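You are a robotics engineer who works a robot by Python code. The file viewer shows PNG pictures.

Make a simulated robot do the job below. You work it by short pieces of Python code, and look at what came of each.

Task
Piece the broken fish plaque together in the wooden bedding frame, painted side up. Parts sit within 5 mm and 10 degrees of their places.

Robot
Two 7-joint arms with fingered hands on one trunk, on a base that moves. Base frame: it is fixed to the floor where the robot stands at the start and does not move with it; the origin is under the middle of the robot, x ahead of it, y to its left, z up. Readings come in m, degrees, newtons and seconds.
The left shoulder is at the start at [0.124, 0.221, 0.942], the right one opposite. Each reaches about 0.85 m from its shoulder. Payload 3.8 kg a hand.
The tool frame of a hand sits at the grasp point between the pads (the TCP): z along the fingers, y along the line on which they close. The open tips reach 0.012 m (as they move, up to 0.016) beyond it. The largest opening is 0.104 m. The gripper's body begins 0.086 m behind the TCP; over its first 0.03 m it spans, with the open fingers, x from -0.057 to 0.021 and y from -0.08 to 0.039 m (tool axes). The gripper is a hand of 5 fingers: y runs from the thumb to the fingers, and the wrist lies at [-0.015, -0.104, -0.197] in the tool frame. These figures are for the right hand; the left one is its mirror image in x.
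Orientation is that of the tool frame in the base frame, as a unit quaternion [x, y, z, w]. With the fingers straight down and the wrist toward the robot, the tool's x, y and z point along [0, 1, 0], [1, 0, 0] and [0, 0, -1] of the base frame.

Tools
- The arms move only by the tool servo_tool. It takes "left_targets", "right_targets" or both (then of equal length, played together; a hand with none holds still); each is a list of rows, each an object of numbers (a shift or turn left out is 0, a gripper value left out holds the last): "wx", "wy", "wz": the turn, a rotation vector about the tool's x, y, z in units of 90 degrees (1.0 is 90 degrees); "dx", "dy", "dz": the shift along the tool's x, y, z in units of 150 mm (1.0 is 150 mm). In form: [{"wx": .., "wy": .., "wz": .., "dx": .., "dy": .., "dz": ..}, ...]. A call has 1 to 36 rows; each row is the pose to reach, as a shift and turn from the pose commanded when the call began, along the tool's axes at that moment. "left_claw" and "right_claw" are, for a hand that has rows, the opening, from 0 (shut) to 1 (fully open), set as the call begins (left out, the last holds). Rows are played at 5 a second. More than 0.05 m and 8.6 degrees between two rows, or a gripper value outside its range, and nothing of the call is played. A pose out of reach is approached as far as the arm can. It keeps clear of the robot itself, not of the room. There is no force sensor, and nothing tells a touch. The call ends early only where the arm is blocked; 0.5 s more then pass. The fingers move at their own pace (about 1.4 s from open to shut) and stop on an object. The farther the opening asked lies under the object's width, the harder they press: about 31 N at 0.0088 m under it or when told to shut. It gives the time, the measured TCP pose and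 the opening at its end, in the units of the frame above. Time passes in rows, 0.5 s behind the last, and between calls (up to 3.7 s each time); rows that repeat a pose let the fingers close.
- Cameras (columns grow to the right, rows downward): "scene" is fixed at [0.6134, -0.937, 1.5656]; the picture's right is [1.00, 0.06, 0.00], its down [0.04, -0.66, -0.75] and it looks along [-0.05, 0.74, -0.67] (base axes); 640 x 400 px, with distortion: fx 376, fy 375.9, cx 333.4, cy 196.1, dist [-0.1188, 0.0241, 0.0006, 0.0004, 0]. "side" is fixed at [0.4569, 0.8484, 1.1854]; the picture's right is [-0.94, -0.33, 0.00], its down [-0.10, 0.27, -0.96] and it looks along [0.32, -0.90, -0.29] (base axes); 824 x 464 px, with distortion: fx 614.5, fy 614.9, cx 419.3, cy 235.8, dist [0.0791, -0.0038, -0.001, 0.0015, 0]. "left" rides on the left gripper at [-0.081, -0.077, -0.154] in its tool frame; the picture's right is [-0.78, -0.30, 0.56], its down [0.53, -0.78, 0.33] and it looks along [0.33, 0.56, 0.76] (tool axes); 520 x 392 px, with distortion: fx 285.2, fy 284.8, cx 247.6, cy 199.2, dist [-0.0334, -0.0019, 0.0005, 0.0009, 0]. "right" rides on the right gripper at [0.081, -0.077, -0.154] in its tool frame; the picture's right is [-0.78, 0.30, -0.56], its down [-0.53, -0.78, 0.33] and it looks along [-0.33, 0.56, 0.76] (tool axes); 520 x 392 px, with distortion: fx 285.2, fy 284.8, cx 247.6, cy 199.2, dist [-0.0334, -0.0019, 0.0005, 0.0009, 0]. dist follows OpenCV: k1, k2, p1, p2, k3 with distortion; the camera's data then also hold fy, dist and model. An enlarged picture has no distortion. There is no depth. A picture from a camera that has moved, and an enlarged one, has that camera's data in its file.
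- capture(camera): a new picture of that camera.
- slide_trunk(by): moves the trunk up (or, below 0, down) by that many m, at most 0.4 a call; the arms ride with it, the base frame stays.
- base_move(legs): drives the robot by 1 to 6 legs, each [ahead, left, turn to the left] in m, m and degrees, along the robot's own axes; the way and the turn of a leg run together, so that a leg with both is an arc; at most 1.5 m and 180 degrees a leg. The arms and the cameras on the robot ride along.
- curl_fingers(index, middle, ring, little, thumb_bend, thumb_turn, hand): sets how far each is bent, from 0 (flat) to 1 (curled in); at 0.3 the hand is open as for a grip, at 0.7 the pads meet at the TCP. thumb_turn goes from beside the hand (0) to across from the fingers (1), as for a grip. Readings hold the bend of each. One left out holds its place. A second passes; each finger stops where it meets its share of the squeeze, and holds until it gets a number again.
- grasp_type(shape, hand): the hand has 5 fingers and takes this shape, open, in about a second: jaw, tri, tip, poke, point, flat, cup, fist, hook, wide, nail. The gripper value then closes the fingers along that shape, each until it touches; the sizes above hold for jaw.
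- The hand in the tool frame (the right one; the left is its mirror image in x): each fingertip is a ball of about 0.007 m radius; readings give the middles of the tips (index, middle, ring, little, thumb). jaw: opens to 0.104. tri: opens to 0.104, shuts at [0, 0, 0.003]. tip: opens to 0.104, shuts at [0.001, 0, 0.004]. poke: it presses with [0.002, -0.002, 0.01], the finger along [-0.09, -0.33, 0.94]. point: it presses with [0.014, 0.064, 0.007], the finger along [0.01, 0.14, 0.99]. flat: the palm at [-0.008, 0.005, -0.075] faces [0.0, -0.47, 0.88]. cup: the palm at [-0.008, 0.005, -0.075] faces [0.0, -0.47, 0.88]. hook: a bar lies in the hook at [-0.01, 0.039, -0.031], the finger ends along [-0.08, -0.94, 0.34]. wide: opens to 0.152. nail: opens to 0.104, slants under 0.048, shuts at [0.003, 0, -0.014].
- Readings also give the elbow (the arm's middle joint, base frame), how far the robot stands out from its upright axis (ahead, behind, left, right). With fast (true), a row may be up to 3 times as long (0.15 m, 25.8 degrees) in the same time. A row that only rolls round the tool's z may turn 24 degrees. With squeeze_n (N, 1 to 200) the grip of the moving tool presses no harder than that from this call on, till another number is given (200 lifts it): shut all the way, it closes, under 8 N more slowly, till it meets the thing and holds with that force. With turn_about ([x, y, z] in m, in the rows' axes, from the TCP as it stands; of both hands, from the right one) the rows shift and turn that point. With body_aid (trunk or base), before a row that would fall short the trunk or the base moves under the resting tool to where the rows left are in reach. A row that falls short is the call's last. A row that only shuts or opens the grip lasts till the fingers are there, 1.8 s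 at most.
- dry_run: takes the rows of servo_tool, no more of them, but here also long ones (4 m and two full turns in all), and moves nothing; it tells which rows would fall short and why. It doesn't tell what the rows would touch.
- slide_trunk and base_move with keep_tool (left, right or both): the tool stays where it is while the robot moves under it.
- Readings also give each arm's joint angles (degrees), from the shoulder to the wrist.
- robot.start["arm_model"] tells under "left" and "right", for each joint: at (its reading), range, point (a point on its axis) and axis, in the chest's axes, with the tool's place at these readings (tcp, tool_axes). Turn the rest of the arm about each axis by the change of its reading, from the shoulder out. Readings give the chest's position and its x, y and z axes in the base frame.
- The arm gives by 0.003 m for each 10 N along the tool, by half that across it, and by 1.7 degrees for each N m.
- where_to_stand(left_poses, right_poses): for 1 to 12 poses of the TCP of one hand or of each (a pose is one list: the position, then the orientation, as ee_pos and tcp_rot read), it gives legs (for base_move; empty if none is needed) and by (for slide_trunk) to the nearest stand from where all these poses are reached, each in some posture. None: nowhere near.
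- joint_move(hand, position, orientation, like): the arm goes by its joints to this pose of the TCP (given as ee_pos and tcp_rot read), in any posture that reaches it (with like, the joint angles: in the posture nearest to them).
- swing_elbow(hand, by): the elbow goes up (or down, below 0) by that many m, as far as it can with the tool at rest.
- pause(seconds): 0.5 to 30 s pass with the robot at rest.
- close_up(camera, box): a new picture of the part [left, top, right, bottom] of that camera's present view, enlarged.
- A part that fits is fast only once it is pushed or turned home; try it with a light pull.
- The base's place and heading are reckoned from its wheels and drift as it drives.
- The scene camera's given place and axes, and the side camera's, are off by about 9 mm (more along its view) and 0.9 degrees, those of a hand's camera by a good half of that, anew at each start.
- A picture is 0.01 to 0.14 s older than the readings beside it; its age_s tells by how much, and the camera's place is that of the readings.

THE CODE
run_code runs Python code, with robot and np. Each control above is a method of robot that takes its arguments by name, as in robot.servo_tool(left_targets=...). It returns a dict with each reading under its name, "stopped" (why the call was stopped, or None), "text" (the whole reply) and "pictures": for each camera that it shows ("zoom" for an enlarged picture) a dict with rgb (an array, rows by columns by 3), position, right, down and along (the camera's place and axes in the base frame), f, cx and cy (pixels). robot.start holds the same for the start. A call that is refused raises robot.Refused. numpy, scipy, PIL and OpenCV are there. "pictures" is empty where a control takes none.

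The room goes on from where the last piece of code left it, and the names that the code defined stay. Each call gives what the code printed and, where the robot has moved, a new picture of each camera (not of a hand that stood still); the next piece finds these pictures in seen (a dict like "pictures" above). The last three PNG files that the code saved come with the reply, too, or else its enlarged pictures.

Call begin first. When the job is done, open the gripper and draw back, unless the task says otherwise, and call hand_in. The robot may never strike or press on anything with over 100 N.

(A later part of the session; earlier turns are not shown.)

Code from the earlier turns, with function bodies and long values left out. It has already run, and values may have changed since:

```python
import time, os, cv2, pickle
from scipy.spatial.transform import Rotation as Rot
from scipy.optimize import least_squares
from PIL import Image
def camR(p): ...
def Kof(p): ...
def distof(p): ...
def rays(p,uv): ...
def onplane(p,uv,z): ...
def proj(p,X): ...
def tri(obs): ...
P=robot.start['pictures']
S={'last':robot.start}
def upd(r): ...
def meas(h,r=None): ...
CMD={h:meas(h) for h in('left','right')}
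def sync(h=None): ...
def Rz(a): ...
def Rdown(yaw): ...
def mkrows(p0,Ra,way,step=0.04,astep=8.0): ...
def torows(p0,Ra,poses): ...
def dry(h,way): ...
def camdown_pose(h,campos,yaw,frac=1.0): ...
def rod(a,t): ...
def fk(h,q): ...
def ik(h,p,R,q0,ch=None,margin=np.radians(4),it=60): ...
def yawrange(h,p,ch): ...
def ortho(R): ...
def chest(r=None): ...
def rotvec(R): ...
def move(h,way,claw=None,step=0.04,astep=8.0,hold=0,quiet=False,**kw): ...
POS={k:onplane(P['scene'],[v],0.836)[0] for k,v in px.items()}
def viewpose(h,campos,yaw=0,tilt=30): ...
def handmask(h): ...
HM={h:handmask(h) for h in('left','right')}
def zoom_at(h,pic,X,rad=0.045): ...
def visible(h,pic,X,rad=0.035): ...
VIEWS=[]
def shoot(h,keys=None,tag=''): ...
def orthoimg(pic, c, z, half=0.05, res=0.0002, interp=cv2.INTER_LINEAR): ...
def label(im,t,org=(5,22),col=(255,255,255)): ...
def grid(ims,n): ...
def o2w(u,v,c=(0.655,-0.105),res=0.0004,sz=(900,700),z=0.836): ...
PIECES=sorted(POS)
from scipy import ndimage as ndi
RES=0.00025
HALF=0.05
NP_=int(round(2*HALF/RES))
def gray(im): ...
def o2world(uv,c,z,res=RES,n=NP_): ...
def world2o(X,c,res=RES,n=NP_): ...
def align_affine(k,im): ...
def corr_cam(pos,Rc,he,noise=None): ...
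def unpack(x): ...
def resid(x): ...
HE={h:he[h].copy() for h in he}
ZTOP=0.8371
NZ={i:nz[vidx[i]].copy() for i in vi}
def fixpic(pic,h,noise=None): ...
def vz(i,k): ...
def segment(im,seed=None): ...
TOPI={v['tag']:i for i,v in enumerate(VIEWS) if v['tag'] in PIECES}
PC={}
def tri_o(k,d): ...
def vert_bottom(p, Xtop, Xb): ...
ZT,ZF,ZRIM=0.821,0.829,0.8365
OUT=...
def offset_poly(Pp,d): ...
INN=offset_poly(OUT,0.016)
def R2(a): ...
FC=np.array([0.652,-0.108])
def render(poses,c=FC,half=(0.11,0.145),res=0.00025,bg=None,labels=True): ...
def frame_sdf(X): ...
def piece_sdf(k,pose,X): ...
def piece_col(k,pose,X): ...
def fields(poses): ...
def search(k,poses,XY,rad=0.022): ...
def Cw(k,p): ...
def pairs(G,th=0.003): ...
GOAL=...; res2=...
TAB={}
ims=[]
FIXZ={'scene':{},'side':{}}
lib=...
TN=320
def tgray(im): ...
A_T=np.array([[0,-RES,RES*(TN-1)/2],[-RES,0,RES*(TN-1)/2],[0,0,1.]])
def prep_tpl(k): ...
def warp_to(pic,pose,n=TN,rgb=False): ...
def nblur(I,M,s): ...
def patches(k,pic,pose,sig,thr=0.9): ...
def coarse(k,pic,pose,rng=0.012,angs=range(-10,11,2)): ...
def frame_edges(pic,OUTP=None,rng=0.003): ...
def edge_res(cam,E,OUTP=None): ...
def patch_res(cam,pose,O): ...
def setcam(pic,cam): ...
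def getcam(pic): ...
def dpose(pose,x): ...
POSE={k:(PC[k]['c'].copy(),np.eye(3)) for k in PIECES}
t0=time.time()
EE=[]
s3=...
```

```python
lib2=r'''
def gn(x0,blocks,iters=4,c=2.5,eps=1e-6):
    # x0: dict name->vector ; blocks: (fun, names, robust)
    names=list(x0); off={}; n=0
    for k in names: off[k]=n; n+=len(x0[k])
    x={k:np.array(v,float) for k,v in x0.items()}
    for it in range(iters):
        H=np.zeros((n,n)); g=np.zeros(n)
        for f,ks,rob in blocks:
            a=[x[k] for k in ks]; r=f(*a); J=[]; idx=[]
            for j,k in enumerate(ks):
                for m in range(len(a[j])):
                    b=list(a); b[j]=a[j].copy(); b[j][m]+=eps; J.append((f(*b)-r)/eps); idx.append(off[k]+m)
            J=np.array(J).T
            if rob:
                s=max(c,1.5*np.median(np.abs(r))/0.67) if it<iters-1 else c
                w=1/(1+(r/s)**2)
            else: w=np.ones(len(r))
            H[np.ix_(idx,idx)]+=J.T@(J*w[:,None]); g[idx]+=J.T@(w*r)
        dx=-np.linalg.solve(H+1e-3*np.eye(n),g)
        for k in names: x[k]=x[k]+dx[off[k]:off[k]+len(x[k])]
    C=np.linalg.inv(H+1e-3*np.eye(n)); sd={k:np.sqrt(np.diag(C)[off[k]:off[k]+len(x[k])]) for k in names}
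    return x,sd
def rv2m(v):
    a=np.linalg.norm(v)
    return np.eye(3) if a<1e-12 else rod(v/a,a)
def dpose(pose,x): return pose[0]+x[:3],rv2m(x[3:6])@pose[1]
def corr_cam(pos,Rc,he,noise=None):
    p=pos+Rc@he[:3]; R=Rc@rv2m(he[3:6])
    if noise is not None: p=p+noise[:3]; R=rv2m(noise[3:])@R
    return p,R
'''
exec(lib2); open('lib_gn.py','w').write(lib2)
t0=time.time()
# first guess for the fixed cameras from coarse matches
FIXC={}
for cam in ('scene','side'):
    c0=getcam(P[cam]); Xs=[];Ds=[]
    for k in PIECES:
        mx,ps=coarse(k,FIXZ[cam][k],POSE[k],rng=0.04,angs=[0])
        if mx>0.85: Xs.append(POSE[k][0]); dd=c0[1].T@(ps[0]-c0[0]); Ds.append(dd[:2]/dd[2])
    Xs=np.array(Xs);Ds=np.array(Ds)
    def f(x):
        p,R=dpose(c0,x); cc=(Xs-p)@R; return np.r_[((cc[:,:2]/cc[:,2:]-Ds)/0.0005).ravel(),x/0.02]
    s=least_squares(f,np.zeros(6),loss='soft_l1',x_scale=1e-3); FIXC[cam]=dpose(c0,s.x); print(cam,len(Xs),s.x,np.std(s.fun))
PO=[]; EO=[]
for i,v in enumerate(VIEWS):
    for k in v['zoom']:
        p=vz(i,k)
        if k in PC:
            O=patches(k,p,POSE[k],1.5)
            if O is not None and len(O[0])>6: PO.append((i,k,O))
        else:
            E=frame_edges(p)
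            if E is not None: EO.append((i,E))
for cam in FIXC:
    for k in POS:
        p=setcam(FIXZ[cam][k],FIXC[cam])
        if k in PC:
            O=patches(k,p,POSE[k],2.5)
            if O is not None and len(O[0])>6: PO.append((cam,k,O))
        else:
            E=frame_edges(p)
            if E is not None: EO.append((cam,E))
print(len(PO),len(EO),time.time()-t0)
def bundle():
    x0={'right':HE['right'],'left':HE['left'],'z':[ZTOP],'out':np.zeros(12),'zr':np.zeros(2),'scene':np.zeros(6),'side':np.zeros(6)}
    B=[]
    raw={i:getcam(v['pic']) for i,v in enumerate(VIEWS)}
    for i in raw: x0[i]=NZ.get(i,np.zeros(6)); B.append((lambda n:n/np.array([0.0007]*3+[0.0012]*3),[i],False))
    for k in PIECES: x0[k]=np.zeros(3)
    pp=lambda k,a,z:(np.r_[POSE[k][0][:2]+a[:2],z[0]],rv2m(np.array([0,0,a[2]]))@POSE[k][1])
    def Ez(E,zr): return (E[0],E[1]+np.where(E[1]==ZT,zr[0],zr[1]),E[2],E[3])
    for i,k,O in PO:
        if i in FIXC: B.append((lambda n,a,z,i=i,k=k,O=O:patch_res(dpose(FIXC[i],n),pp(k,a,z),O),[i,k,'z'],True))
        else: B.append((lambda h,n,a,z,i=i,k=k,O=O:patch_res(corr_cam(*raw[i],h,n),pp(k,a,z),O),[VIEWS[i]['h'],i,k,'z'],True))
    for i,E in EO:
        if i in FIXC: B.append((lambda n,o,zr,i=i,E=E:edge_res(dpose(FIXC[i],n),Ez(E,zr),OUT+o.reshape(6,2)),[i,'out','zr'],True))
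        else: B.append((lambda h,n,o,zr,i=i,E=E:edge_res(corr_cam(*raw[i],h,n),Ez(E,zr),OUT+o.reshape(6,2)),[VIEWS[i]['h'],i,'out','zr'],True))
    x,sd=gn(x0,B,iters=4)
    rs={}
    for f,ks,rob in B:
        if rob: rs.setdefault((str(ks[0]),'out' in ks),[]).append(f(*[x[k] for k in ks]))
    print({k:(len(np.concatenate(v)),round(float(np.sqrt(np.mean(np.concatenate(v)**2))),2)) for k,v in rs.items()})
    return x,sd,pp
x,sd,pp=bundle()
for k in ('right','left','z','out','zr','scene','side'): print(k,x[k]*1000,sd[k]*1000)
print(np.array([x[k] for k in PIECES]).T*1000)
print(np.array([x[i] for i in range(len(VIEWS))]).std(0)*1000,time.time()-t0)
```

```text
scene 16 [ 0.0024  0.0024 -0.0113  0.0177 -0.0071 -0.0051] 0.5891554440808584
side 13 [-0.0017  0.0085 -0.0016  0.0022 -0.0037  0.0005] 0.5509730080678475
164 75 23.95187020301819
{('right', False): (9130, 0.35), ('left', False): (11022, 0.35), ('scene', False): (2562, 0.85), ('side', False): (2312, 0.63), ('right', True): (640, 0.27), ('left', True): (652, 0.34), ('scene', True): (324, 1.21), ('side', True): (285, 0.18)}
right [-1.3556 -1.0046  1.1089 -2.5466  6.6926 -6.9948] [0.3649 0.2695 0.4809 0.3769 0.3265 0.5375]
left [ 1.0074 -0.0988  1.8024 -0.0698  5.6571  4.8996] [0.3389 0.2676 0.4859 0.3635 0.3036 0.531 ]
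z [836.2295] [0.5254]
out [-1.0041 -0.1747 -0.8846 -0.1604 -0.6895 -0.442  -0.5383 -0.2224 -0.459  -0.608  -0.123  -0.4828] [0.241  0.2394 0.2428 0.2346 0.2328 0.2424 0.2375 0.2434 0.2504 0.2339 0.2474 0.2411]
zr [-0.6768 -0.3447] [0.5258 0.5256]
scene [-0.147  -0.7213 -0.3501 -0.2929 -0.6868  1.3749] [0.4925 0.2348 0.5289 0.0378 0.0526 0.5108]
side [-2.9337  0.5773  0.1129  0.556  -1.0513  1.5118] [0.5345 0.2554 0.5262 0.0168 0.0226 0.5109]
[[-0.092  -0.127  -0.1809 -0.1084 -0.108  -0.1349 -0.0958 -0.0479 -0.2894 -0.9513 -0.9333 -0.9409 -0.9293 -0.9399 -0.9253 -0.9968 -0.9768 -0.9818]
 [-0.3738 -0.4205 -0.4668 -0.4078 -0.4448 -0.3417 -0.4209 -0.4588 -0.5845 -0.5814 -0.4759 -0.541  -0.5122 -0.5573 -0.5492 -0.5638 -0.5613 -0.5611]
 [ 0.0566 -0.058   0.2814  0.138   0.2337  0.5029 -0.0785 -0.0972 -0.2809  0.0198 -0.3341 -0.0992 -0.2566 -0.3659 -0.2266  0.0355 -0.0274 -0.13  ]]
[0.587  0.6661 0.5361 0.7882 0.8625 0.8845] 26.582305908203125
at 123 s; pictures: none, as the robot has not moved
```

```python
HE={h:x[h].copy() for h in ('left','right')}; NZ={i:x[i].copy() for i in range(len(VIEWS))}
ZTOP=float(x['z'][0]); ZT=ZT+x['zr'][0]; ZRIM=ZRIM+x['zr'][1]; ZF=ZRIM-0.008; TH=0.016; ZIN=ZF+TH
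OUT=OUT+x['out'].reshape(6,2); INNold=INN; INN=offset_poly(OUT,0.016)
FIXC={c:dpose(FIXC[c],x[c]) for c in FIXC}
print(ZTOP,ZT,ZRIM,ZIN); e=np.roll(INN,-1,0)-INN; print(INN,np.linalg.norm(e,axis=1),np.degrees(np.arctan2(e[:,1],e[:,0])))
for k in PIECES:
    d=PC[k]; d['c']=np.r_[d['c'][:2]+x[k][:2],ZTOP]; old=d['im']
    d['im']=orthoimg(vz(TOPI[k],k),d['c'],ZTOP,HALF,RES); prep_tpl(k); POSE[k]=(d['c'].copy(),np.eye(3))
    print(k,round(float(np.abs(old.astype(float)-d['im'])[d['m']].mean()),2),end=' ')
sh=INN.mean(0)-INNold.mean(0); GOAL={k:(g[0]+sh[0],g[1]+sh[1],g[2]) for k,g in GOAL.items()}
L=pairs(GOAL); x0=np.r_[np.array([[GOAL[k][0]*1000,GOAL[k][1]*1000,GOAL[k][2]] for k in PIECES]).ravel(),0.4,1.0]
s2=least_squares(res2,x0,loss='soft_l1',f_scale=0.3,jac=lambda x:np.array([(res2(x+np.eye(len(x))[i]*0.02)-res2(x-np.eye(len(x))[i]*0.02))/0.04 for i in range(len(x))]).T,max_nfev=6)
GOAL={k:(s2.x[3*i]/1000,s2.x[3*i+1]/1000,s2.x[3*i+2]) for i,k in enumerate(PIECES)}; print(s2.x[-2:])
r=move('left',[CMD['left']],claw=0.6,hold=4)
def planeview(pic,o,ex,ey,half=(0.16,0.12),res=0.0004):
    nc,nr=int(2*half[0]/res),int(2*half[1]/res); rr,cc=np.mgrid[0:nr,0:nc]
    X=o+((cc-nc/2)*res)[...,None]*ex+((rr-nr/2)*res)[...,None]*ey
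    uv=proj(pic,X.reshape(-1,3)).astype(np.float32).reshape(nr,nc,2); return cv2.remap(pic['rgb'],uv[...,0],uv[...,1],cv2.INTER_LINEAR)
p,R=meas('left'); uv=proj(P['side'],p)[0]
zs=setcam(robot.close_up(camera='side',box=[int(uv[0]-150),0,int(uv[0]+200),int(uv[1]+30)])['pictures']['zoom'],FIXC['side'])
im=planeview(zs,p+R@np.array([0.009,0,-0.08]),-R[:,1],R[:,2],(0.14,0.11),0.0003); im=np.clip(im*1.6,0,255).astype(np.uint8)
for yy in range(-120,101,20):
    u=int(im.shape[1]/2-yy/0.3); cv2.line(im,(u,0),(u,im.shape[0]),(0,200,200),1); cv2.putText(im,str(yy),(u+2,12),0,0.45,(255,255,0),1)
for zz_ in range(-180,21,20):
    v=int(im.shape[0]/2+(zz_+80)/0.3); cv2.line(im,(0,v),(im.shape[1],v),(0,200,200),1); cv2.putText(im,str(zz_),(2,v-2),0,0.45,(255,255,0),1)
Image.fromarray(im).save('a.png'); print(r['left_fingertips'])
```

```text
0.8362295254676148 0.8203231838612357 0.8361552612508979 0.8441552612508979
[[ 0.5657  0.0122]
 [ 0.6978  0.0088]
 [ 0.7405 -0.0423]
 [ 0.7369 -0.1823]
 [ 0.6917 -0.2312]
 [ 0.5598 -0.2278]] [0.1321 0.0666 0.14   0.0666 0.132  0.2401] [  -1.47    -50.142   -91.4547 -132.7897  178.5406   88.585 ]
A 0.22 B 0.47 C 0.17 D 0.21 E 0.3 F 0.32 G 0.33 H 0.48 I 0.25 J 0.39 K 0.45 L 0.41 M 0.19 N 0.24 O 0.24 P 0.29 Q 0.36 R 0.27 [0.4858 0.9812]
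left t 126.6 pos [0.6022 0.2496 1.0002] err mm [ 2.2 -0.4  0.2] rot [-0.2  0.  -0.2] w 0.0611 q [109.5, 104.8, -97.4, 132.5, 73.0, -63.7, 31.2]
[[-0.0089, 0.0384, 0.0041], [0.0095, 0.0386, 0.0039], [0.0243, -0.0067, -0.0552], [0.0373, -0.0084, -0.0624], [0.0003, -0.0384, 0.003]]
at 127 s; pictures: scene, left, side, a.png
```

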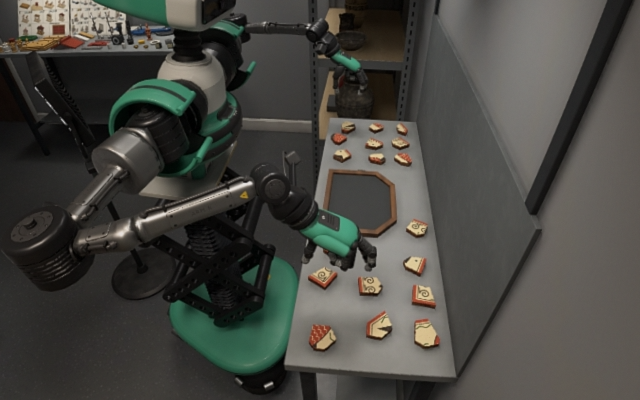

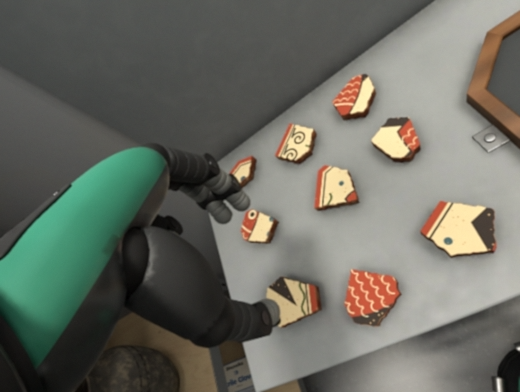

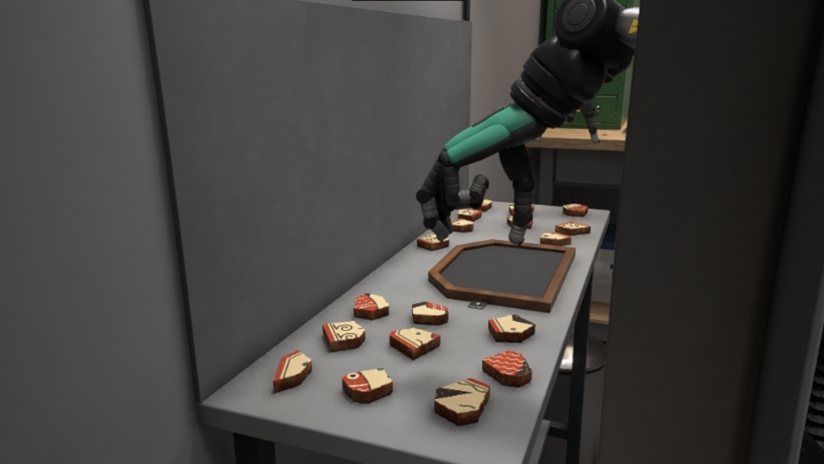

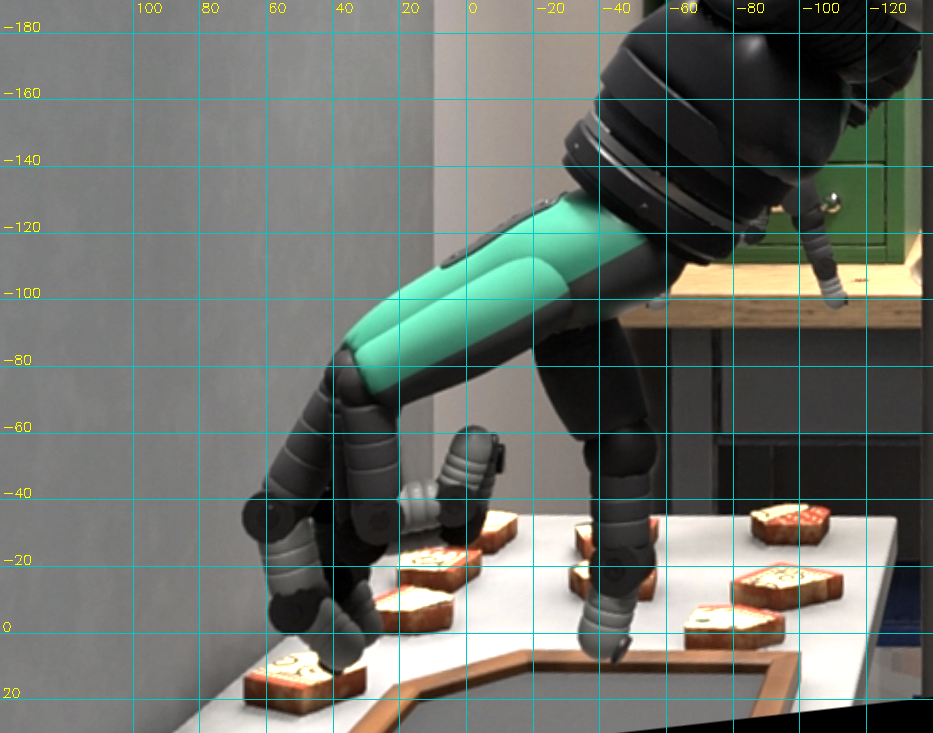

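```python
def wallx(y): return 0.8606+0.0265*y
def hand_spheres(h,w):
    yt=w/2+0.007; Sx=[]
    for sx in (0.009,-0.009):
        Sx+=[(sx,yt,0.004,0.0075),(sx,0.5*(yt+0.0384)+0.014+0.3*(yt-0.0384),-0.006,0.0085),(sx,0.0595+0.4*(yt-0.0384),-0.034,0.0085)]
    Sx+=[(0,-yt,0.003,0.009),(0,-yt-0.008,-0.02,0.01),(0,-0.047,-0.055,0.012),(-0.048,0.028,-0.033,0.01),(-0.048,0.033,-0.08,0.01),(0.014,0.033,-0.08,0.01),(-0.048,-0.04,-0.105,0.012),(0.014,-0.05,-0.105,0.012),(-0.015,-0.07,-0.145,0.045),(-0.015,-0.104,-0.197,0.055),(-0.015,-0.13,-0.245,0.055),(0.081,-0.077,-0.16,0.03)]
    Sx=np.array(Sx)
    if h=='left': Sx[:,0]*=-1
    return Sx
def wallclear(h,p,R,w):
    Sx=hand_spheres(h,w); X=p+Sx[:,:3]@R.T; return (wallx(X[:,1])-X[:,0]-Sx[:,3]).min()
def lsdf(k,Lc,smooth=False):
    d=PC[k]
    if 'sdfs' not in d: d['sdfs']=cv2.GaussianBlur(d['sdf'],(0,0),5)
    sh=Lc.shape[:-1]; uv=world2o(Lc.reshape(-1,2),(0,0))
    return ndi.map_coordinates(d['sdfs' if smooth else 'sdf'],[uv[:,1],uv[:,0]],order=1,mode='nearest').reshape(sh)
def grasps(k):
    out=[]; ys=np.linspace(0.049,0,99); lat=np.arange(-0.020,0.02001,0.001)
    hull=cv2.convexHull((PC[k]['C']*1e3).astype(np.float32))[:,0]/1e3
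    for phi in range(0,360,4):
        ey=np.array([np.cos(np.radians(phi)),np.sin(np.radians(phi))]); ex=np.array([-ey[1],ey[0]])
        prof=[]
        for sg in (1,-1):
            G=lat[:,None,None]*ex+sg*ys[None,:,None]*ey; s=lsdf(k,G,True)-0.007
            j=(s<0).argmax(1); ok=(s<0).any(1)&(j>0); j=np.clip(j,1,None); ii=np.arange(len(lat))
            y=ys[j-1]+(ys[j]-ys[j-1])*s[ii,j-1]/(s[ii,j-1]-s[ii,j]+1e-12); y[~ok]=np.nan; prof.append(y)
        yf,yt=prof
        sl=lambda y,i:np.degrees(np.arctan((y[i+2]-y[i-2])/0.004))
        for i in range(13,28):
            a=np.array([[sl(yf,i-9+o),sl(yf,i+9+o),sl(yt,i+o)] for o in(-2,-1,0,1,2)])
            if np.isnan(a).any(): continue
            y1,y2,y3=yf[i-9],yf[i+9],yt[i]; w=(y1+y2)/2+y3-0.014
            cen=lat[i]*ex+((y1+y2)/2-y3)/2*ey
            bal=abs((a[2,0]+a[2,1])/2+a[2,2])
            cost=np.abs(a).max(0)@np.array([0.3,0.3,0.4])+0.4*np.abs(a).max()+0.25*bal+1.2*abs(lat[i])*1000+1.0*abs(y1-y2)*1000
            if np.abs(a).max()<36 and w<0.07:
                out.append(dict(k=k,phi=phi,c=cen,w=w,dy=y1-y2,ang=a[2],amax=np.abs(a).max(),cost=cost,s=lat[i],tips=np.array([lat[i-9]*ex+y1*ey,lat[i+9]*ex+y2*ey,lat[i]*ex-y3*ey]),ey=ey))
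    return out
t0=time.time()
GS={k:grasps(k) for k in PIECES}
def blockers(g,G=None):
    G=G or GOAL; k=g['k']; pts=[]
    for j,(t,sg,Lm) in enumerate(zip(g['tips'],(1,1,-1),(0.016,0.016,0.007))):
        pts+= [t+sg*g['ey']*s for s in np.linspace(0,Lm,4)]
    W=np.array(pts)@R2(G[k][2]).T+np.array(G[k][:2])
    rim=bool((frame_sdf(W)<0.004).any())
    return frozenset(j for j in PIECES if j!=k and np.hypot(G[k][0]-G[j][0],G[k][1]-G[j][1])<0.095 and piece_sdf(j,G[j],W).min()<0.007),rim
for k in PIECES:
    for g in GS[k]: g['blk'],g['rim']=blockers(g)
    b={}
    for g in sorted(GS[k],key=lambda g:g['cost']): b.setdefault(g['blk'],g)
    print(k,len(GS[k]),[(''.join(sorted(s)),g['phi'],int(g['cost']),int(g['amax']),int(g['w']*1000)) for s,g in list(b.items())[:7]])
print(time.time()-t0)
```

```text
A 728 [('EM', 88, 12, 10, 44), ('M', 88, 16, 7, 43), ('EGM', 136, 19, 16, 51), ('EG', 356, 20, 16, 54), ('GKM', 224, 24, 14, 50), ('GM', 228, 26, 19, 50), ('EGKM', 8, 33, 18, 56)]
B 726 [('F', 236, 8, 4, 48), ('I', 320, 16, 7, 43), ('FI', 64, 17, 12, 47), ('FIP', 76, 34, 18, 50), ('IN', 152, 51, 29, 47)]
C 903 [('KLQ', 172, 11, 9, 54), ('DM', 88, 11, 7, 53), ('DLM', 88, 13, 7, 53), ('DELM', 84, 14, 10, 53), ('KLPQ', 176, 15, 10, 54), ('DMP', 260, 16, 11, 54), ('KLP', 28, 17, 12, 53)]
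D 796 [('FQ', 272, 7, 6, 43), ('CFQ', 272, 12, 5, 43), ('FPQ', 88, 13, 9, 43), ('CKP', 184, 17, 15, 55), ('CFPQ', 328, 21, 17, 60), ('PQ', 36, 24, 16, 56), ('CKPQ', 32, 25, 15, 56)]
E 784 [('M', 128, 6, 5, 45), ('AM', 312, 10, 5, 44), ('LM', 316, 19, 11, 44), ('L', 188, 20, 11, 54), ('CLM', 320, 23, 15, 45), ('AL', 252, 26, 18, 66), ('ALM', 192, 33, 19, 55)]
F 818 [('BD', 148, 8, 6, 46), ('P', 60, 13, 8, 49), ('BDI', 336, 15, 11, 46), ('BDP', 156, 20, 11, 47), ('BDIP', 284, 23, 22, 58), ('IP', 244, 25, 17, 50), ('DP', 228, 27, 15, 48)]
G 675 [('CKM', 340, 17, 14, 50), ('KM', 336, 24, 20, 50), ('AJ', 248, 27, 14, 41), ('AJK', 84, 27, 23, 42), ('K', 324, 31, 14, 47), ('AJKM', 124, 32, 19, 53), ('AJM', 244, 33, 18, 42)]
H 788 [('Q', 260, 8, 8, 47), ('LQ', 80, 13, 12, 46), ('L', 172, 20, 18, 46), ('CLQ', 68, 30, 20, 48), ('EL', 348, 42, 22, 49)]
I 676 [('FP', 280, 10, 7, 61), ('P', 284, 13, 11, 62), ('OP', 284, 15, 9, 62), ('FNP', 88, 26, 18, 63), ('NP', 92, 26, 24, 63), ('BP', 108, 27, 23, 61), ('BN', 188, 27, 14, 45)]
J 807 [('KOP', 28, 15, 11, 57), ('KO', 28, 17, 14, 57), ('GOR', 316, 18, 14, 51), ('KR', 236, 22, 14, 58), ('GKOR', 100, 24, 15, 55), ('GO', 324, 26, 12, 47), ('GKOP', 16, 27, 16, 59)]
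K 793 [('GMP', 320, 13, 7, 52), ('GP', 324, 13, 5, 52), ('AGMP', 144, 18, 14, 51), ('CJ', 48, 18, 15, 45), ('AGJMP', 144, 19, 19, 51), ('CGP', 328, 19, 7, 52), ('CDGP', 332, 23, 10, 52)]
L 762 [('C', 68, 12, 11, 63), ('EHQ', 316, 13, 8, 55), ('CM', 64, 15, 8, 64), ('CEHM', 12, 15, 8, 51), ('CQ', 68, 17, 11, 64), ('EHM', 176, 18, 15, 52), ('EHMQ', 324, 21, 10, 55)]
M 762 [('EK', 20, 13, 10, 49), ('EKL', 16, 20, 14, 49), ('AEK', 28, 20, 14, 50), ('ACGL', 320, 20, 16, 52), ('CEGL', 324, 20, 13, 52), ('ACE', 252, 22, 13, 45), ('ACEK', 32, 22, 15, 50)]
N 753 [('O', 64, 16, 8, 44), ('OR', 256, 23, 19, 45), ('IR', 160, 26, 16, 55), ('IP', 176, 29, 15, 58), ('IPR', 176, 29, 13, 58), ('IOP', 240, 29, 12, 47), ('OP', 240, 31, 15, 47)]
O 871 [('PR', 224, 10, 5, 49), ('KPR', 48, 12, 7, 48), ('NPR', 228, 13, 9, 49), ('IJKN', 304, 14, 6, 43), ('JPR', 216, 16, 13, 49), ('IPR', 44, 21, 14, 48), ('KNPR', 240, 21, 13, 49)]
P 793 [('CI', 144, 14, 8, 59), ('DFKO', 80, 16, 9, 52), ('DO', 88, 16, 11, 53), ('DFO', 80, 16, 9, 52), ('DKO', 80, 17, 10, 52), ('CIK', 148, 17, 11, 58), ('DINO', 92, 19, 13, 54)]
Q 844 [('C', 44, 11, 5, 47), ('DH', 124, 13, 9, 52), ('DHL', 128, 17, 12, 52), ('CDH', 304, 19, 9, 51), ('CL', 36, 21, 13, 49), ('CDHL', 172, 27, 15, 62), ('CDHP', 292, 29, 18, 53)]
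R 506 [('O', 16, 12, 5, 32), ('JO', 28, 24, 11, 36), ('NO', 188, 25, 14, 32), ('JNO', 312, 48, 29, 52), ('N', 312, 50, 31, 52), ('JN', 264, 51, 26, 64), ('J', 44, 52, 22, 37)]
28.42185139656067
at 127 s; pictures: none, as the robot has not moved
```

```python
HAND={k:('right' if k<='I' else 'left') for k in PIECES}
t0=time.time()
def yawrange2(h,p,ch=None):
    ch=ch or chest(); q0=np.radians([104,90,-92,120,73,-63,33.])
    for y0 in (0,-30,30):
        q,ok=ik(h,np.array(p),Rdown(y0),q0,ch,it=100,margin=np.radians(7))
        if ok: break
    if not ok: return (0,0)
    out=[]
    for s in(-1,1):
        qq=q; y=y0
        while abs(y)<150:
            qn,ok=ik(h,np.array(p),Rdown(y+s*10),qq,ch,margin=np.radians(7),it=30)
            if not ok: break
            qq=qn; y+=s*10
        out.append(y)
    return tuple(out)
YP={k:yawrange2(HAND[k],np.r_[PC[k]['c'][:2],0.86]) for k in PIECES}
YG={(k,h):yawrange2(h,np.r_[GOAL[k][:2],0.87]) for k in PIECES for h in ('left','right')}
print(YP); print({k:YG[k,HAND[k]] for k in PIECES}); print(time.time()-t0)
wrap=lambda a:(a+180)%360-180
def yawpen(h,y,rng):
    if not rng[0]<=y<=rng[1]: return 1e3
    u=y if h=='right' else -y
    return max(0,u-90)*0.25+max(0,-u-45)*0.3+max(0,10-min(y-rng[0],rng[1]-y))*0.5
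for k in PIECES:
    h=HAND[k]
    for g in GS[k]:
        yp=wrap(g['phi']); yg=wrap(g['phi']+GOAL[k][2])
        wc=wallclear(h,np.r_[PC[k]['c'][:2]+g['c'],0.836],Rdown(yp),g['w']+0.012)
        g['wc']=wc; g['ppick']=yawpen(h,yp,YP[k])+(1e3 if wc<0.003 else max(0,0.008-wc)*1000)
        g['pplace']=yawpen(h,yg,YG[k,h])
        if abs(yg-yp-wrap(GOAL[k][2]))>1: g['ppick']+=5
        g['tot']=g['cost']+g['pplace']+min(g['ppick'],22)
    b={}
    for g in sorted(GS[k],key=lambda g:g['tot']): b.setdefault(g['blk'],g)
    print(k,[(''.join(sorted(s)),wrap(g['phi']),int(wrap(g['phi']+GOAL[k][2])),int(g['tot']),'RG' if g['ppick']>22 else '') for s,g in list(b.items())[:6] if g['tot']<200])
```

```text
{'A': (-80, -30), 'B': (30, 150), 'C': (-130, 150), 'D': (-110, 150), 'E': (-140, 150), 'F': (-90, 100), 'G': (-130, 110), 'H': (-130, 90), 'I': (-120, 70), 'J': (-150, -20), 'K': (-150, 0), 'L': (-150, 130), 'M': (-150, 110), 'N': (-150, 120), 'O': (-120, 150), 'P': (-100, 120), 'Q': (-90, 130), 'R': (-60, 110)}
{'A': (-110, 150), 'B': (-70, 150), 'C': (-80, 150), 'D': (-70, 150), 'E': (-90, 150), 'F': (-70, 150), 'G': (-120, 150), 'H': (-70, 150), 'I': (-70, 150), 'J': (-150, 110), 'K': (-150, 100), 'L': (-150, 80), 'M': (-150, 100), 'N': (-150, 90), 'O': (-150, 90), 'P': (-150, 80), 'Q': (-150, 70), 'R': (-150, 110)}
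4.968541145324707
A [('M', -80, 3, 34, ''), ('EM', -68, 15, 40, ''), ('EGM', -64, 19, 41, ''), ('EG', -4, 79, 42, 'RG'), ('GKM', -136, -52, 49, 'RG'), ('GM', -132, -48, 49, 'RG')]
B [('F', -124, 87, 30, 'RG'), ('I', 132, -16, 33, ''), ('FI', 128, -20, 39, ''), ('FIP', 104, -44, 46, ''), ('IN', 152, 3, 73, 'RG')]
C [('DM', 88, -35, 11, ''), ('DLM', 88, -35, 13, ''), ('DELM', 84, -39, 14, ''), ('DMQ', 92, -31, 19, ''), ('DLMQ', 92, -31, 23, ''), ('DMP', 80, -43, 27, '')]
D [('FQ', 88, 80, 10, ''), ('FPQ', 88, 80, 13, ''), ('CFPQ', -32, -39, 21, ''), ('PQ', 36, 28, 24, ''), ('CKPQ', 32, 24, 25, ''), ('CKP', 16, 8, 26, '')]
E [('M', -48, 91, 9, ''), ('AM', -48, 91, 11, ''), ('LM', -44, 95, 20, ''), ('CLM', -40, 99, 26, ''), ('CM', -32, 107, 42, ''), ('L', -172, -32, 42, 'RG')]
F [('BDI', -24, 91, 38, 'RG'), ('BD', -24, 91, 38, 'RG'), ('P', -132, -16, 42, 'RG'), ('BDIP', -76, 39, 45, 'RG'), ('IP', -116, 0, 47, 'RG'), ('DP', -132, -16, 49, 'RG')]
G [('KM', -28, -7, 31, ''), ('AJK', 84, 104, 34, ''), ('K', -36, -15, 36, ''), ('CKM', -28, -7, 36, ''), ('AK', -44, -23, 38, ''), ('AJ', 80, 100, 38, '')]
H [('Q', 80, 87, 33, 'RG'), ('LQ', 80, 87, 35, 'RG'), ('L', 0, 7, 42, 'RG'), ('CLQ', 68, 75, 52, 'RG'), ('EL', -12, -4, 64, 'RG')]
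I [('P', 104, 90, 35, 'RG'), ('FP', 96, 82, 38, 'RG'), ('FNP', 88, 74, 48, 'RG'), ('NP', 92, 78, 48, 'RG'), ('BFN', 28, 14, 49, 'RG'), ('BP', 108, 94, 50, 'RG')]
J [('GOR', -44, -73, 18, ''), ('GO', -36, -65, 26, ''), ('GKOR', -56, -85, 28, ''), ('GR', -64, -93, 35, ''), ('GKR', -64, -93, 35, ''), ('GKMR', -68, -97, 36, '')]
K [('AGMP', 144, -36, 40, 'RG'), ('AGJMP', 144, -36, 41, 'RG'), ('CJO', -148, 31, 44, ''), ('CJ', -148, 31, 45, ''), ('CJMOP', -92, 87, 46, ''), ('GJMP', 148, -32, 48, 'RG')]
L [('EHQ', -44, -25, 13, ''), ('CEHM', 12, 30, 15, ''), ('C', -104, -85, 18, ''), ('EHMQ', -36, -17, 21, ''), ('EQ', -48, -29, 22, ''), ('EHM', 12, 30, 23, '')]
M [('EK', 20, -88, 13, ''), ('AEK', 28, -80, 20, ''), ('EKL', 16, -92, 21, ''), ('ACEK', 32, -76, 22, ''), ('CEK', 28, -80, 25, ''), ('EGK', 12, -96, 27, '')]
N [('OR', -104, -72, 27, ''), ('IR', -40, -8, 30, ''), ('O', -108, -76, 31, ''), ('IOR', -60, -28, 33, ''), ('IOP', -120, -88, 37, ''), ('OP', -120, -88, 38, '')]
O [('PR', -136, 24, 32, 'RG'), ('KNPR', -120, 40, 33, ''), ('NPR', -132, 28, 35, 'RG'), ('JPR', -144, 16, 38, 'RG'), ('KPR', 52, -147, 41, ''), ('JKN', 128, -71, 44, 'RG')]
P [('FIK', 16, -39, 26, ''), ('FJK', 28, -27, 28, ''), ('FK', 28, -27, 29, ''), ('FJKO', 32, -23, 29, ''), ('DFKO', 80, 24, 38, 'RG'), ('DO', 88, 32, 38, 'RG')]
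Q [('DH', 124, -95, 36, 'RG'), ('DHL', 128, -91, 40, 'RG'), ('C', -128, 12, 41, 'RG'), ('CL', -128, 12, 43, 'RG'), ('CDHL', 172, -47, 49, 'RG'), ('CDHP', -72, 68, 50, '')]
R [('O', 24, 41, 30, ''), ('JO', 36, 53, 38, ''), ('J', 44, 61, 59, ''), ('NO', -12, 5, 67, 'RG'), ('JNO', -48, -30, 70, 'RG'), ('N', -48, -30, 72, 'RG')]
at 127 s; pictures: none, as the robot has not moved
```

```python
def yawrange2(h,p,ch=None):
    ch=ch or chest(); q0=np.radians([104,90,-92,120,73,-63,33.]); mg=np.radians([7,7,7,0,7,7,7])
    for y0 in (0,-30,30):
        q,ok=ik(h,np.array(p),Rdown(y0),q0,ch,it=100,margin=mg)
        if ok: break
    if not ok: return (0,0)
    out=[]
    for s in(-1,1):
        qq=q; y=y0
        while abs(y)<150:
            qn,ok=ik(h,np.array(p),Rdown(y+s*10),qq,ch,margin=mg,it=30)
            if not ok: break
            qq=qn; y+=s*10
        out.append(y)
    return tuple(out)
YP={k:yawrange2(HAND[k],np.r_[PC[k]['c'][:2],0.84]) for k in PIECES}; print(YP)
for k in PIECES:
    h=HAND[k]
    for g in GS[k]:
        yp=wrap(g['phi']); yg=wrap(g['phi']+GOAL[k][2]); wc=g['wc']
        g['ppick']=yawpen(h,yp,YP[k])+(1e3 if wc<0.003 else max(0,0.008-wc)*1000)
        if abs(yg-yp-wrap(GOAL[k][2]))>1: g['ppick']+=5
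        g['tot']=g['cost']+g['pplace']+min(g['ppick'],12)
    b=min(GS[k],key=lambda g:g['cost']+g['ppick']); print(k,wrap(b['phi']),int(b['cost']+b['ppick']),round(b['wc']*1000),end=' | ')
print()
NB={k:sorted(set(j for kk,j,_ in pairs(GOAL) if kk==k and j!='#')) for k in PIECES}; print(NB)
og=np.arange(-0.005,0.00501,0.0005); OFFS=np.stack(np.meshgrid(og,og),-1).reshape(-1,2); OFFS=OFFS[np.linalg.norm(OFFS,axis=1)<=0.005]
CLR={}
for k in PIECES:
    W=(Cw(k,GOAL[k])[::2][None]+OFFS[:,None]).reshape(-1,2)
    CLR[k]={'#':frame_sdf(W).reshape(len(OFFS),-1).min(1)}
    for j in NB[k]: CLR[k][j]=piece_sdf(j,GOAL[j],W).reshape(len(OFFS),-1).min(1)
bit={k:1<<i for i,k in enumerate(PIECES)}; allm=np.arange(1<<18); COST={}
def clearance(k,placed):
    return np.min([CLR[k]['#']+0.001]+[CLR[k][j] for j in NB[k] if j in placed],0).max()
for k in PIECES:
    b={}
    for g in sorted(GS[k],key=lambda g:g['tot']): b.setdefault(g['blk'],g)
    c=np.full(1<<18,min(g['tot'] for g in GS[k])+35.)
    for s,g in b.items():
        m=sum(bit[j] for j in s); c=np.where((allm&m)==0,np.minimum(c,g['tot']),c)
    nb=NB[k]; tab=np.zeros(1<<len(nb)); code=np.zeros(1<<18,int)
    for i,j in enumerate(nb): code|=((allm&bit[j])>0).astype(int)<<i
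    for m in range(1<<len(nb)):
        cl=clearance(k,[j for i,j in enumerate(nb) if m>>i&1])*1000; tab[m]=np.clip(2.5-cl,0,3)**2*6
        if m==0 and k in 'CKMOP': tab[m]+=20
    COST[k]=c+tab[code]
pc_=np.array([bin(i).count('1') for i in range(1<<18)]); best=np.full(1<<18,1e9); best[0]=0; prev=np.zeros(1<<18,int)
for n in range(18):
    ms=allm[pc_==n]
    for i,k in enumerate(PIECES):
        m=ms[(ms&bit[k])==0]; c=best[m]+COST[k][m]; t=m|bit[k]; w=c<best[t]; best[t[w]]=c[w]; prev[t[w]]=i
m=(1<<18)-1; ORDER=[]
while m: ORDER.append(PIECES[prev[m]]); m^=1<<prev[m]
ORDER=ORDER[::-1]; print(ORDER,best[-1])
def choose(k,placed):
    return min(GS[k],key=lambda g:g['tot']+(35 if g['blk']&set(placed) else 0))
def showplan(ORDER):
    for i,k in enumerate(ORDER):
        g=choose(k,ORDER[:i]); print(k,'pick',wrap(g['phi']),'place',int(wrap(g['phi']+GOAL[k][2])),'cost',int(g['cost']),'amax',int(g['amax']),'RG' if g['ppick']>12 else '','HIGH' if g['blk']&set(ORDER[:i]) else '','clr %.1f'%(clearance(k,ORDER[:i])*1000))
showplan(ORDER)
```

```text
{'A': (-80, 150), 'B': (-90, 150), 'C': (-130, 150), 'D': (-110, 150), 'E': (-140, 150), 'F': (-90, 100), 'G': (-120, 110), 'H': (-120, 90), 'I': (-120, 70), 'J': (-150, 90), 'K': (-150, 110), 'L': (-150, 130), 'M': (-150, 110), 'N': (-150, 120), 'O': (-110, 150), 'P': (-100, 120), 'Q': (-90, 130), 'R': (-60, 110)}
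A 88 12 192 | B 56 9 215 | C 88 11 202 | D 88 10 106 | E -48 8 97 | F 60 1013 -18 | G -28 31 4 | H 80 1011 -9 | I -56 52 4 | J 28 15 212 | K -40 13 230 | L -44 13 201 | M 20 13 91 | N 64 21 96 | O -56 14 88 | P 16 26 6 | Q 44 16 21 | R 24 30 3 | 
{'A': ['E', 'G', 'M'], 'B': ['F', 'I'], 'C': ['D', 'K', 'L', 'M', 'P', 'Q'], 'D': ['C', 'F', 'P', 'Q'], 'E': ['A', 'L', 'M'], 'F': ['B', 'D', 'I', 'P'], 'G': ['A', 'J', 'K', 'M'], 'H': ['L', 'Q'], 'I': ['B', 'F', 'N', 'O', 'P'], 'J': ['G', 'K', 'O', 'R'], 'K': ['C', 'G', 'J', 'M', 'O', 'P'], 'L': ['C', 'E', 'H', 'M', 'Q'], 'M': ['A', 'C', 'E', 'G', 'K', 'L'], 'N': ['I', 'O', 'R'], 'O': ['I', 'J', 'K', 'N', 'P', 'R'], 'P': ['C', 'D', 'F', 'I', 'K', 'O'], 'Q': ['C', 'D', 'H', 'L'], 'R': ['J', 'N', 'O']}
['B', 'I', 'N', 'R', 'J', 'F', 'P', 'K', 'H', 'G', 'A', 'E', 'L', 'Q', 'O', 'C', 'D', 'M'] 739.665460544597
B pick -124 place 87 cost 8 amax 4 RG  clr 5.4
I pick 104 place 90 cost 13 amax 9 RG  clr 4.7
N pick -104 place -72 cost 23 amax 19   clr 1.5
R pick 16 place 33 cost 12 amax 5 RG  clr 1.5
J pick 28 place -1 cost 15 amax 11   clr 4.2
F pick -132 place -16 cost 20 amax 14 RG  clr 2.5
P pick 88 place 32 cost 16 amax 11 RG  clr 3.4
K pick 96 place -84 cost 33 amax 30 RG  clr 1.7
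H pick 80 place 87 cost 11 amax 12 RG  clr 5.3
G pick -4 place 16 cost 38 amax 18 RG  clr 1.8
A pick -80 place 3 cost 19 amax 10 RG  clr 2.8
E pick -48 place 91 cost 8 amax 5   clr 2.3
L pick -104 place -85 cost 14 amax 8   clr 1.3
Q pick -128 place 12 cost 19 amax 13 RG  clr 1.7
O pick -136 place 24 cost 10 amax 5 RG HIGH clr -0.2
C pick 88 place -35 cost 11 amax 7   clr -0.0
D pick 88 place 80 cost 10 amax 9  HIGH clr 0.1
M pick 20 place -88 cost 13 amax 10  HIGH clr -0.2
at 127 s; pictures: none, as the robot has not moved
```

```python
YP2={k:yawrange2(HAND[k],np.r_[0.76,PC[k]['c'][1],0.84]) for k in 'FGHIPQR'}; print(YP2)
for k in PIECES:
    h=HAND[k]
    for g in GS[k]:
        yp=wrap(g['phi']); yg=wrap(g['phi']+GOAL[k][2]); wc=g['wc']
        g['ppick']=yawpen(h,yp,YP[k])+(1e3 if wc<0.008 else 0); g['how']=''
        if k in YP2 and wc>-0.035 and yawpen(h,yp,YP2[k])+5<g['ppick']: g['ppick']=yawpen(h,yp,YP2[k])+5; g['how']='drag'
        if abs(yg-yp-wrap(GOAL[k][2]))>1: g['ppick']+=5
        if g['ppick']>16: g['ppick']=16; g['how']='RG'
        g['tot']=g['cost']+g['pplace']+g['ppick']+max(0,g['amax']-18)*1.0
HIGHC=18
def clearance(k,placed):
    return np.min([CLR[k]['#']+0.005]+[CLR[k][j] for j in NB[k] if j in placed],0).max()
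for k in PIECES:
    b={}
    for g in sorted(GS[k],key=lambda g:g['tot']): b.setdefault(g['blk'],g)
    c=np.full(1<<18,min(g['tot'] for g in GS[k])+HIGHC*1.0)
    for s,g in b.items():
        m=sum(bit[j] for j in s); c=np.where((allm&m)==0,np.minimum(c,g['tot']),c)
    nb=NB[k]; tab=np.zeros(1<<len(nb)); code=np.zeros(1<<18,int)
    for i,j in enumerate(nb): code|=((allm&bit[j])>0).astype(int)<<i
    for m in range(1<<len(nb)):
        cl=clearance(k,[j for i,j in enumerate(nb) if m>>i&1])*1000; tab[m]=np.clip(2.5-cl,0,3)**2*14
        if m==0: tab[m]+=100
    COST[k]=c+tab[code]
best=np.full(1<<18,1e9); best[0]=0; prev=np.zeros(1<<18,int)
for n in range(18):
    ms=allm[pc_==n]
    for i,k in enumerate(PIECES):
        m=ms[(ms&bit[k])==0]; c=best[m]+COST[k][m]; t=m|bit[k]
        if n==0 and k not in 'ABEHNR': continue
        if n<17: c=c+200*((m&sum(bit[j] for j in NB[k]))==sum(bit[j] for j in NB[k]))
        w=c<best[t]; best[t[w]]=c[w]; prev[t[w]]=i
def choose(k,placed):
    return min(GS[k],key=lambda g:g['tot']+(HIGHC if g['blk']&set(placed) else 0))
def showplan(ORDER):
    for i,k in enumerate(ORDER):
        g=choose(k,ORDER[:i]); print('  ',k,'pick',wrap(g['phi']),'place',int(wrap(g['phi']+GOAL[k][2])),'cost',int(g['cost']),'amax',int(g['amax']),g['how'],'HIGH' if g['blk']&set(ORDER[:i]) else '','clr %.1f'%(clearance(k,ORDER[:i])*1000))
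ORD={}
for last in 'BHAERN':
    m=((1<<18)-1)^bit[last]; tot=best[m]+COST[last][m]; O=[last]
    while m: O.append(PIECES[prev[m]]); m^=1<<prev[m]
    ORD[last]=O[::-1]; print(last,''.join(ORD[last]),tot)
showplan(ORD['B']); print(); showplan(ORD['H'])
```

```text
{'F': (-120, 130), 'G': (-150, 130), 'H': (-150, 110), 'I': (-140, 80), 'P': (-130, 150), 'Q': (-110, 150), 'R': (-80, 140)}
B HQLCMEAGKPJORNIDFB 737.4408292073878
H AGMKCPJORNELIBFDQH 726.7675264355793
A NROIPJKBFCDQHLMGEA 760.7254858846209
E NROIPJKBFCDQHLMGAE 735.0646125311526
R HQLCMEAGKPJDFBIONR 749.4350177826647
N HQLCMEAGKPJDFBIORN 784.84268495757
   H pick 80 place 87 cost 11 amax 12 drag  clr 9.3
   Q pick -128 place 12 cost 19 amax 13 RG  clr 5.0
   L pick -104 place -85 cost 14 amax 8   clr 3.7
   C pick 88 place -35 cost 11 amax 7   clr 3.6
   M pick 20 place -88 cost 13 amax 10   clr 3.7
   E pick -48 place 91 cost 8 amax 5  HIGH clr 2.4
   A pick -4 place 79 cost 20 amax 16  HIGH clr 2.5
   G pick -36 place -15 cost 31 amax 14 drag  clr 3.9
   K pick 144 place -36 cost 18 amax 14 RG HIGH clr 2.7
   P pick 80 place 24 cost 16 amax 9 drag  clr 4.1
   J pick 28 place -1 cost 15 amax 11  HIGH clr 2.8
   O pick -136 place 24 cost 10 amax 5 RG HIGH clr 2.4
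   R pick 16 place 33 cost 12 amax 5 drag HIGH clr 2.6
   N pick -104 place -72 cost 23 amax 19  HIGH clr 3.1
   I pick 104 place 90 cost 13 amax 9 RG HIGH clr 2.3
   D pick 88 place 80 cost 10 amax 9  HIGH clr 1.7
   F pick -24 place 91 cost 15 amax 11 drag HIGH clr 1.1
   B pick -124 place 87 cost 8 amax 4 RG HIGH clr 3.1

   A pick -4 place 79 cost 20 amax 16   clr 10.3
   G pick -20 place 0 cost 17 amax 14 drag  clr 4.6
   M pick 20 place -88 cost 13 amax 10   clr 3.7
   K pick 48 place -132 cost 18 amax 15   clr 4.1
   C pick 88 place -35 cost 11 amax 7  HIGH clr 3.0
   P pick 80 place 24 cost 16 amax 9 drag  clr 4.1
   J pick 28 place -1 cost 15 amax 11  HIGH clr 2.8
   O pick -136 place 24 cost 10 amax 5 RG HIGH clr 2.4
   R pick 16 place 33 cost 12 amax 5 drag HIGH clr 2.6
   N pick -104 place -72 cost 23 amax 19  HIGH clr 3.1
   E pick -48 place 91 cost 8 amax 5  HIGH clr 2.6
   L pick -44 place -25 cost 13 amax 8  HIGH clr 2.1
   I pick 104 place 90 cost 13 amax 9 RG HIGH clr 2.3
   B pick -124 place 87 cost 8 amax 4 RG  clr 3.1
   F pick -24 place 91 cost 15 amax 11 drag HIGH clr 1.7
   D pick 88 place 80 cost 10 amax 9  HIGH clr 1.7
   Q pick 124 place -95 cost 13 amax 9 RG HIGH clr 1.7
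   H pick 80 place 87 cost 11 amax 12 drag HIGH clr 2.7
at 127 s; pictures: none, as the robot has not moved
```

```python
ORDER=list('AGMKCPJORNELIBFDQH')
def drawgrasp(g,sz=300):
    k=g['k']; im=PC[k]['im'].copy()
    for j,t in enumerate(g['tips']):
        u=world2o(t[None],(0,0))[0]; cv2.circle(im,(int(u[0]),int(u[1])),28,(0,255,255) if j<2 else (255,255,0),2)
    cv2.circle(im,(200,200),3,(0,0,255),-1)
    return label(cv2.resize(im,(sz,sz),interpolation=cv2.INTER_AREA),'%s %d c%d'%(k,wrap(g['phi']),g['cost']))
Image.fromarray(grid([drawgrasp(choose(k,ORDER[:i])) for i,k in enumerate(ORDER)],6)).save('a.png')
THC={}
for h in ('left','right'):
    ps=[];Rs=[]
    for v in VIEWS:
        if v['h']==h: p,R=v['meas']; c=getcam(v['pic']); ps.append(R.T@(c[0]-p)); Rs.append(R.T@c[1])
    print(h,np.mean(ps,0),np.std(ps,0)*1000)
    THC[h]=corr_cam(np.mean(ps,0),ortho(np.mean(Rs,0)),HE[h])
lib3=r'''
def comp(a,b): return a[0]+a[1]@b[0],a[1]@b[1]
def inv(a): return -a[1].T@a[0],a[1].T
def yawof(R): return np.degrees(np.arctan2(R[1,0]-R[0,1],R[0,0]+R[1,1]))
def tiltof(R): return np.degrees(np.array([-R[1,2],R[0,2]]))
def p2(k): return (POSE[k][0][0],POSE[k][0][1],yawof(POSE[k][1]))
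def fmt(ps): return '(%.1f %.1f %.1f | yaw %.1f tilt %.1f %.1f)'%(*(ps[0]*1000),yawof(ps[1]),*tiltof(ps[1]))
def inview(h,pic,X,rad=0.018):
    c=(X-pic['position'])@camR(pic)
    if c[2]<0.05 or (np.abs(c[:2]/c[2])>1.0).any(): return False
    u=proj(pic,X)[0]; H,W=pic['rgb'].shape[:2]
    if u[0]<8 or u[1]<8 or u[0]>W-8 or u[1]>H-8: return False
    if h in HM:
        uu=u[0] if h=='right' else 495-u[0]
        if uu>300 and u[1]>160: return False
    return True
PLACED=[]; INH={}; LOG=[]
def look(h,free=(),refs=None,fixed=(),nref=4,search=0.0,loose=(),verbose=True,frame=True,guess=None):
    """free: shards with 6 unknowns; loose: lying shards with x,y,yaw unknown; refs: shards taken as known"""
    raw=robot.capture(camera=h)['pictures'][h]; c1=corr_cam(*getcam(raw),HE[h]); c2=comp(meas(h),THC[h])
    cam0=((c1[0]+c2[0])/2,ortho(c1[1]+c2[1])); wide=setcam(raw,cam0)
    tcp=comp(cam0,inv(THC[h])); ps={k:POSE[k] for k in PIECES}
    for k in free:
        if k in INH and INH[k][0]==h: ps[k]=comp(tcp,INH[k][1])
    if guess: ps.update(guess)
    tgt=list(free)+list(loose); cen=ps[tgt[0]][0] if tgt else tcp[0]
    if refs is None:
        refs=[k for k in PIECES if k not in tgt and k not in INH and inview(h,wide,ps[k][0]) and np.linalg.norm(ps[k][0][:2]-cen[:2])<0.22]
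        refs=sorted(refs,key=lambda k:np.linalg.norm(ps[k][0][:2]-cen[:2]))[:nref]
    Z={}
    for k in tgt+list(refs):
        if k in tgt and not inview(h,wide,ps[k][0]) and k not in free: continue
        Z[h,k]=zoom_at(h,wide,ps[k][0],0.042 if k in tgt else 0.037)
    near=frame and np.linalg.norm(tcp[0][:2]-FC)<0.27
    if near:
        for j in range(6):
            X=np.r_[(OUT[j]+OUT[(j+1)%6])/2,ZRIM]
            for s in ((0.5,) if j in(1,3) else (0.25,0.75)):
                X=np.r_[OUT[j]*(1-s)+OUT[(j+1)%6]*s,ZRIM]
                if inview(h,wide,X) and np.linalg.norm(X[:2]-cen[:2])<0.17 and not any(kk[1][0]=='#' and np.linalg.norm(zz['X']-X)<0.075 for kk,zz in Z.items()):
                    Z[h,'#%d%.2f'%(j,s)]=dict(zoom_at(h,wide,X,0.06),X=X)
    for c in fixed:
        for k in free: Z[c,k]=zoom_at(c,setcam(P[c],FIXC[c]),ps[k][0],0.04)
    cams={h:cam0,**{c:FIXC[c] for c in fixed}}
    if search:
        for k in tgt:
            if (h,k) in Z:
                mx,q=coarse(k,setcam(Z[h,k],cam0),ps[k],rng=search,angs=range(-12,13,3))
                if mx>0.5: ps[k]=q
                else: print('coarse weak',k,round(mx,2))
    x={'cam':np.zeros(6),**{k:np.zeros(6) for k in tgt+list(refs)}}
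    ps0=dict(ps); cnt={}
    for sig,thr in ((6,0.85),(3,0.9),(1.5,0.92)):
        cam=dpose(cam0,x['cam']); B=[(lambda n:n/np.array([0.0006]*3+[0.0011]*3),['cam'],False)]
        for k in tgt+list(refs):
            if k in free: s=np.array([0.005]*3+[0.08]*3)
            elif k in loose: s=np.array([0.005,0.005,0.00005,0.001,0.001,0.1])
            else: s=np.array([0.0004 if k in PLACED else 0.0002]*2+[0.00005,0.001,0.001,0.01])
            B.append((lambda a,s=s:a/s,[k],False))
        for (c,k),z in Z.items():
            cc=cam if c==h else cams[c]
            if k[0]=='#':
                E=frame_edges(setcam(z,cc)); cnt[c,k]=0 if E is None else len(E[0])
                if E is not None: B.append((lambda n,E=E:edge_res(dpose(cam0,n),E),['cam'],True))
                continue
            O=patches(k,setcam(z,cc),dpose(ps0[k],x[k]),sig,thr); cnt[c,k]=0 if O is None else len(O[0])
            if O is None or len(O[0])<5: continue
            if c==h: B.append((lambda n,a,k=k,O=O:patch_res(dpose(cam0,n),dpose(ps0[k],a),O),['cam',k],True))
            else: B.append((lambda a,k=k,O=O,c=c:0.25*patch_res(cams[c],dpose(ps0[k],a),O),[k],True))
        if near:
            E=frame_edges(setcam(raw,cam)); cnt['wide']=0 if E is None else len(E[0])
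            if E is not None: B.append((lambda n,E=E:0.5*edge_res(dpose(cam0,n),E),['cam'],True))
        x,sd=gn(x,B,iters=3)
    rr=[f(*[x[k] for k in ks]) for f,ks,rob in B if rob]; rms=np.sqrt(np.mean(np.concatenate(rr)**2)) if rr else -1
    cam=dpose(cam0,x['cam']); tcp=comp(cam,inv(THC[h]))
    out=dict(tcp=tcp,cam=cam,pose={k:dpose(ps0[k],x[k]) for k in tgt+list(refs)},cnt=cnt,sd=sd,Z={k:setcam(z,cam if k[0]==h else cams[k[0]]) for k,z in Z.items()},wide=setcam(raw,cam),x=x,rms=rms)
    for k in tgt:
        if cnt.get((h,k),0)>=8:
            POSE[k]=out['pose'][k]
            if k in INH: INH[k]=(h,comp(inv(tcp),POSE[k]))
        else: print('NOT SEEN',k,cnt.get((h,k),0))
    if verbose:
        print(' look',h,'rms %.2f'%rms,'camfix',np.round(x['cam']*1000,1),'sd',np.round(sd['cam'][:3]*1000,2),'n',{(k if isinstance(k,str) else k[0][:2]+k[1][:2]):v for k,v in cnt.items()})
        print('   tcp-cmd',np.round((tcp[0]-CMD[h][0])*1000,1),np.round(np.degrees(rotvec(tcp[1]@CMD[h][1].T)),2),' '.join(k+fmt(out['pose'][k])+' sd %.2f'%(sd[k][:3].max()*1000) for k in tgt))
        mv={k:np.round(x[k][:2]*1000,1).tolist() for k in refs if np.abs(x[k][:2]).max()>0.0005}
        if mv: print('   refs moved',mv)
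    LOG.append((h,tcp,CMD[h])); S['look']=out
    return out
def overlay(pic,poses,col=(0,255,255)):
    im=pic['rgb'].copy()
    for k,ps in poses.items():
        X=ps[0]+np.c_[PC[k]['C'],np.zeros(len(PC[k]['C']))]@ps[1].T
        cv2.polylines(im,[np.round(proj(pic,X)*16).astype(np.int32)],True,col,1,cv2.LINE_AA,4)
    return im
def toolpose(g,ps,depth):
    ey=np.r_[g['ey'],0]; Rl=Rdown(g['phi'])
    return comp(ps,(np.r_[g['c'],0.0035-depth],Rl))
def correct(h,cur,des,**kw):
    """cur, des: measured and wanted pose of something that rides with the tool"""
    D=comp(des,inv(cur)); tcp=S['look']['tcp']; new=comp(D,tcp)
    return (CMD[h][0]+new[0]-tcp[0],D[1]@CMD[h][1])
'''
exec(lib3); open('lib_look.py','w').write(lib3)
g=choose('A',[]); p,R=toolpose(g,POSE['A'],0.0035); print(g['w'],p)
print(dry('right',[(p+[0,0,0.06],R),(p,R)])['text'])
```

```text
left [-0.0813 -0.0778 -0.1538] [0.9241 1.0231 0.8153]
right [ 0.0816 -0.0777 -0.1539] [0.9832 0.8347 0.7384]
0.054819390275040805 [ 0.5856 -0.31    0.8362]
every row is in reach
right fingertips at the last pose, as now bent (base frame): [[0.644, -0.306, 0.832], [0.644, -0.323, 0.831], [0.577, -0.335, 0.89], [0.575, -0.346, 0.897], [0.526, -0.306, 0.833]]
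at 127 s; pictures: scene, side, a.png
```

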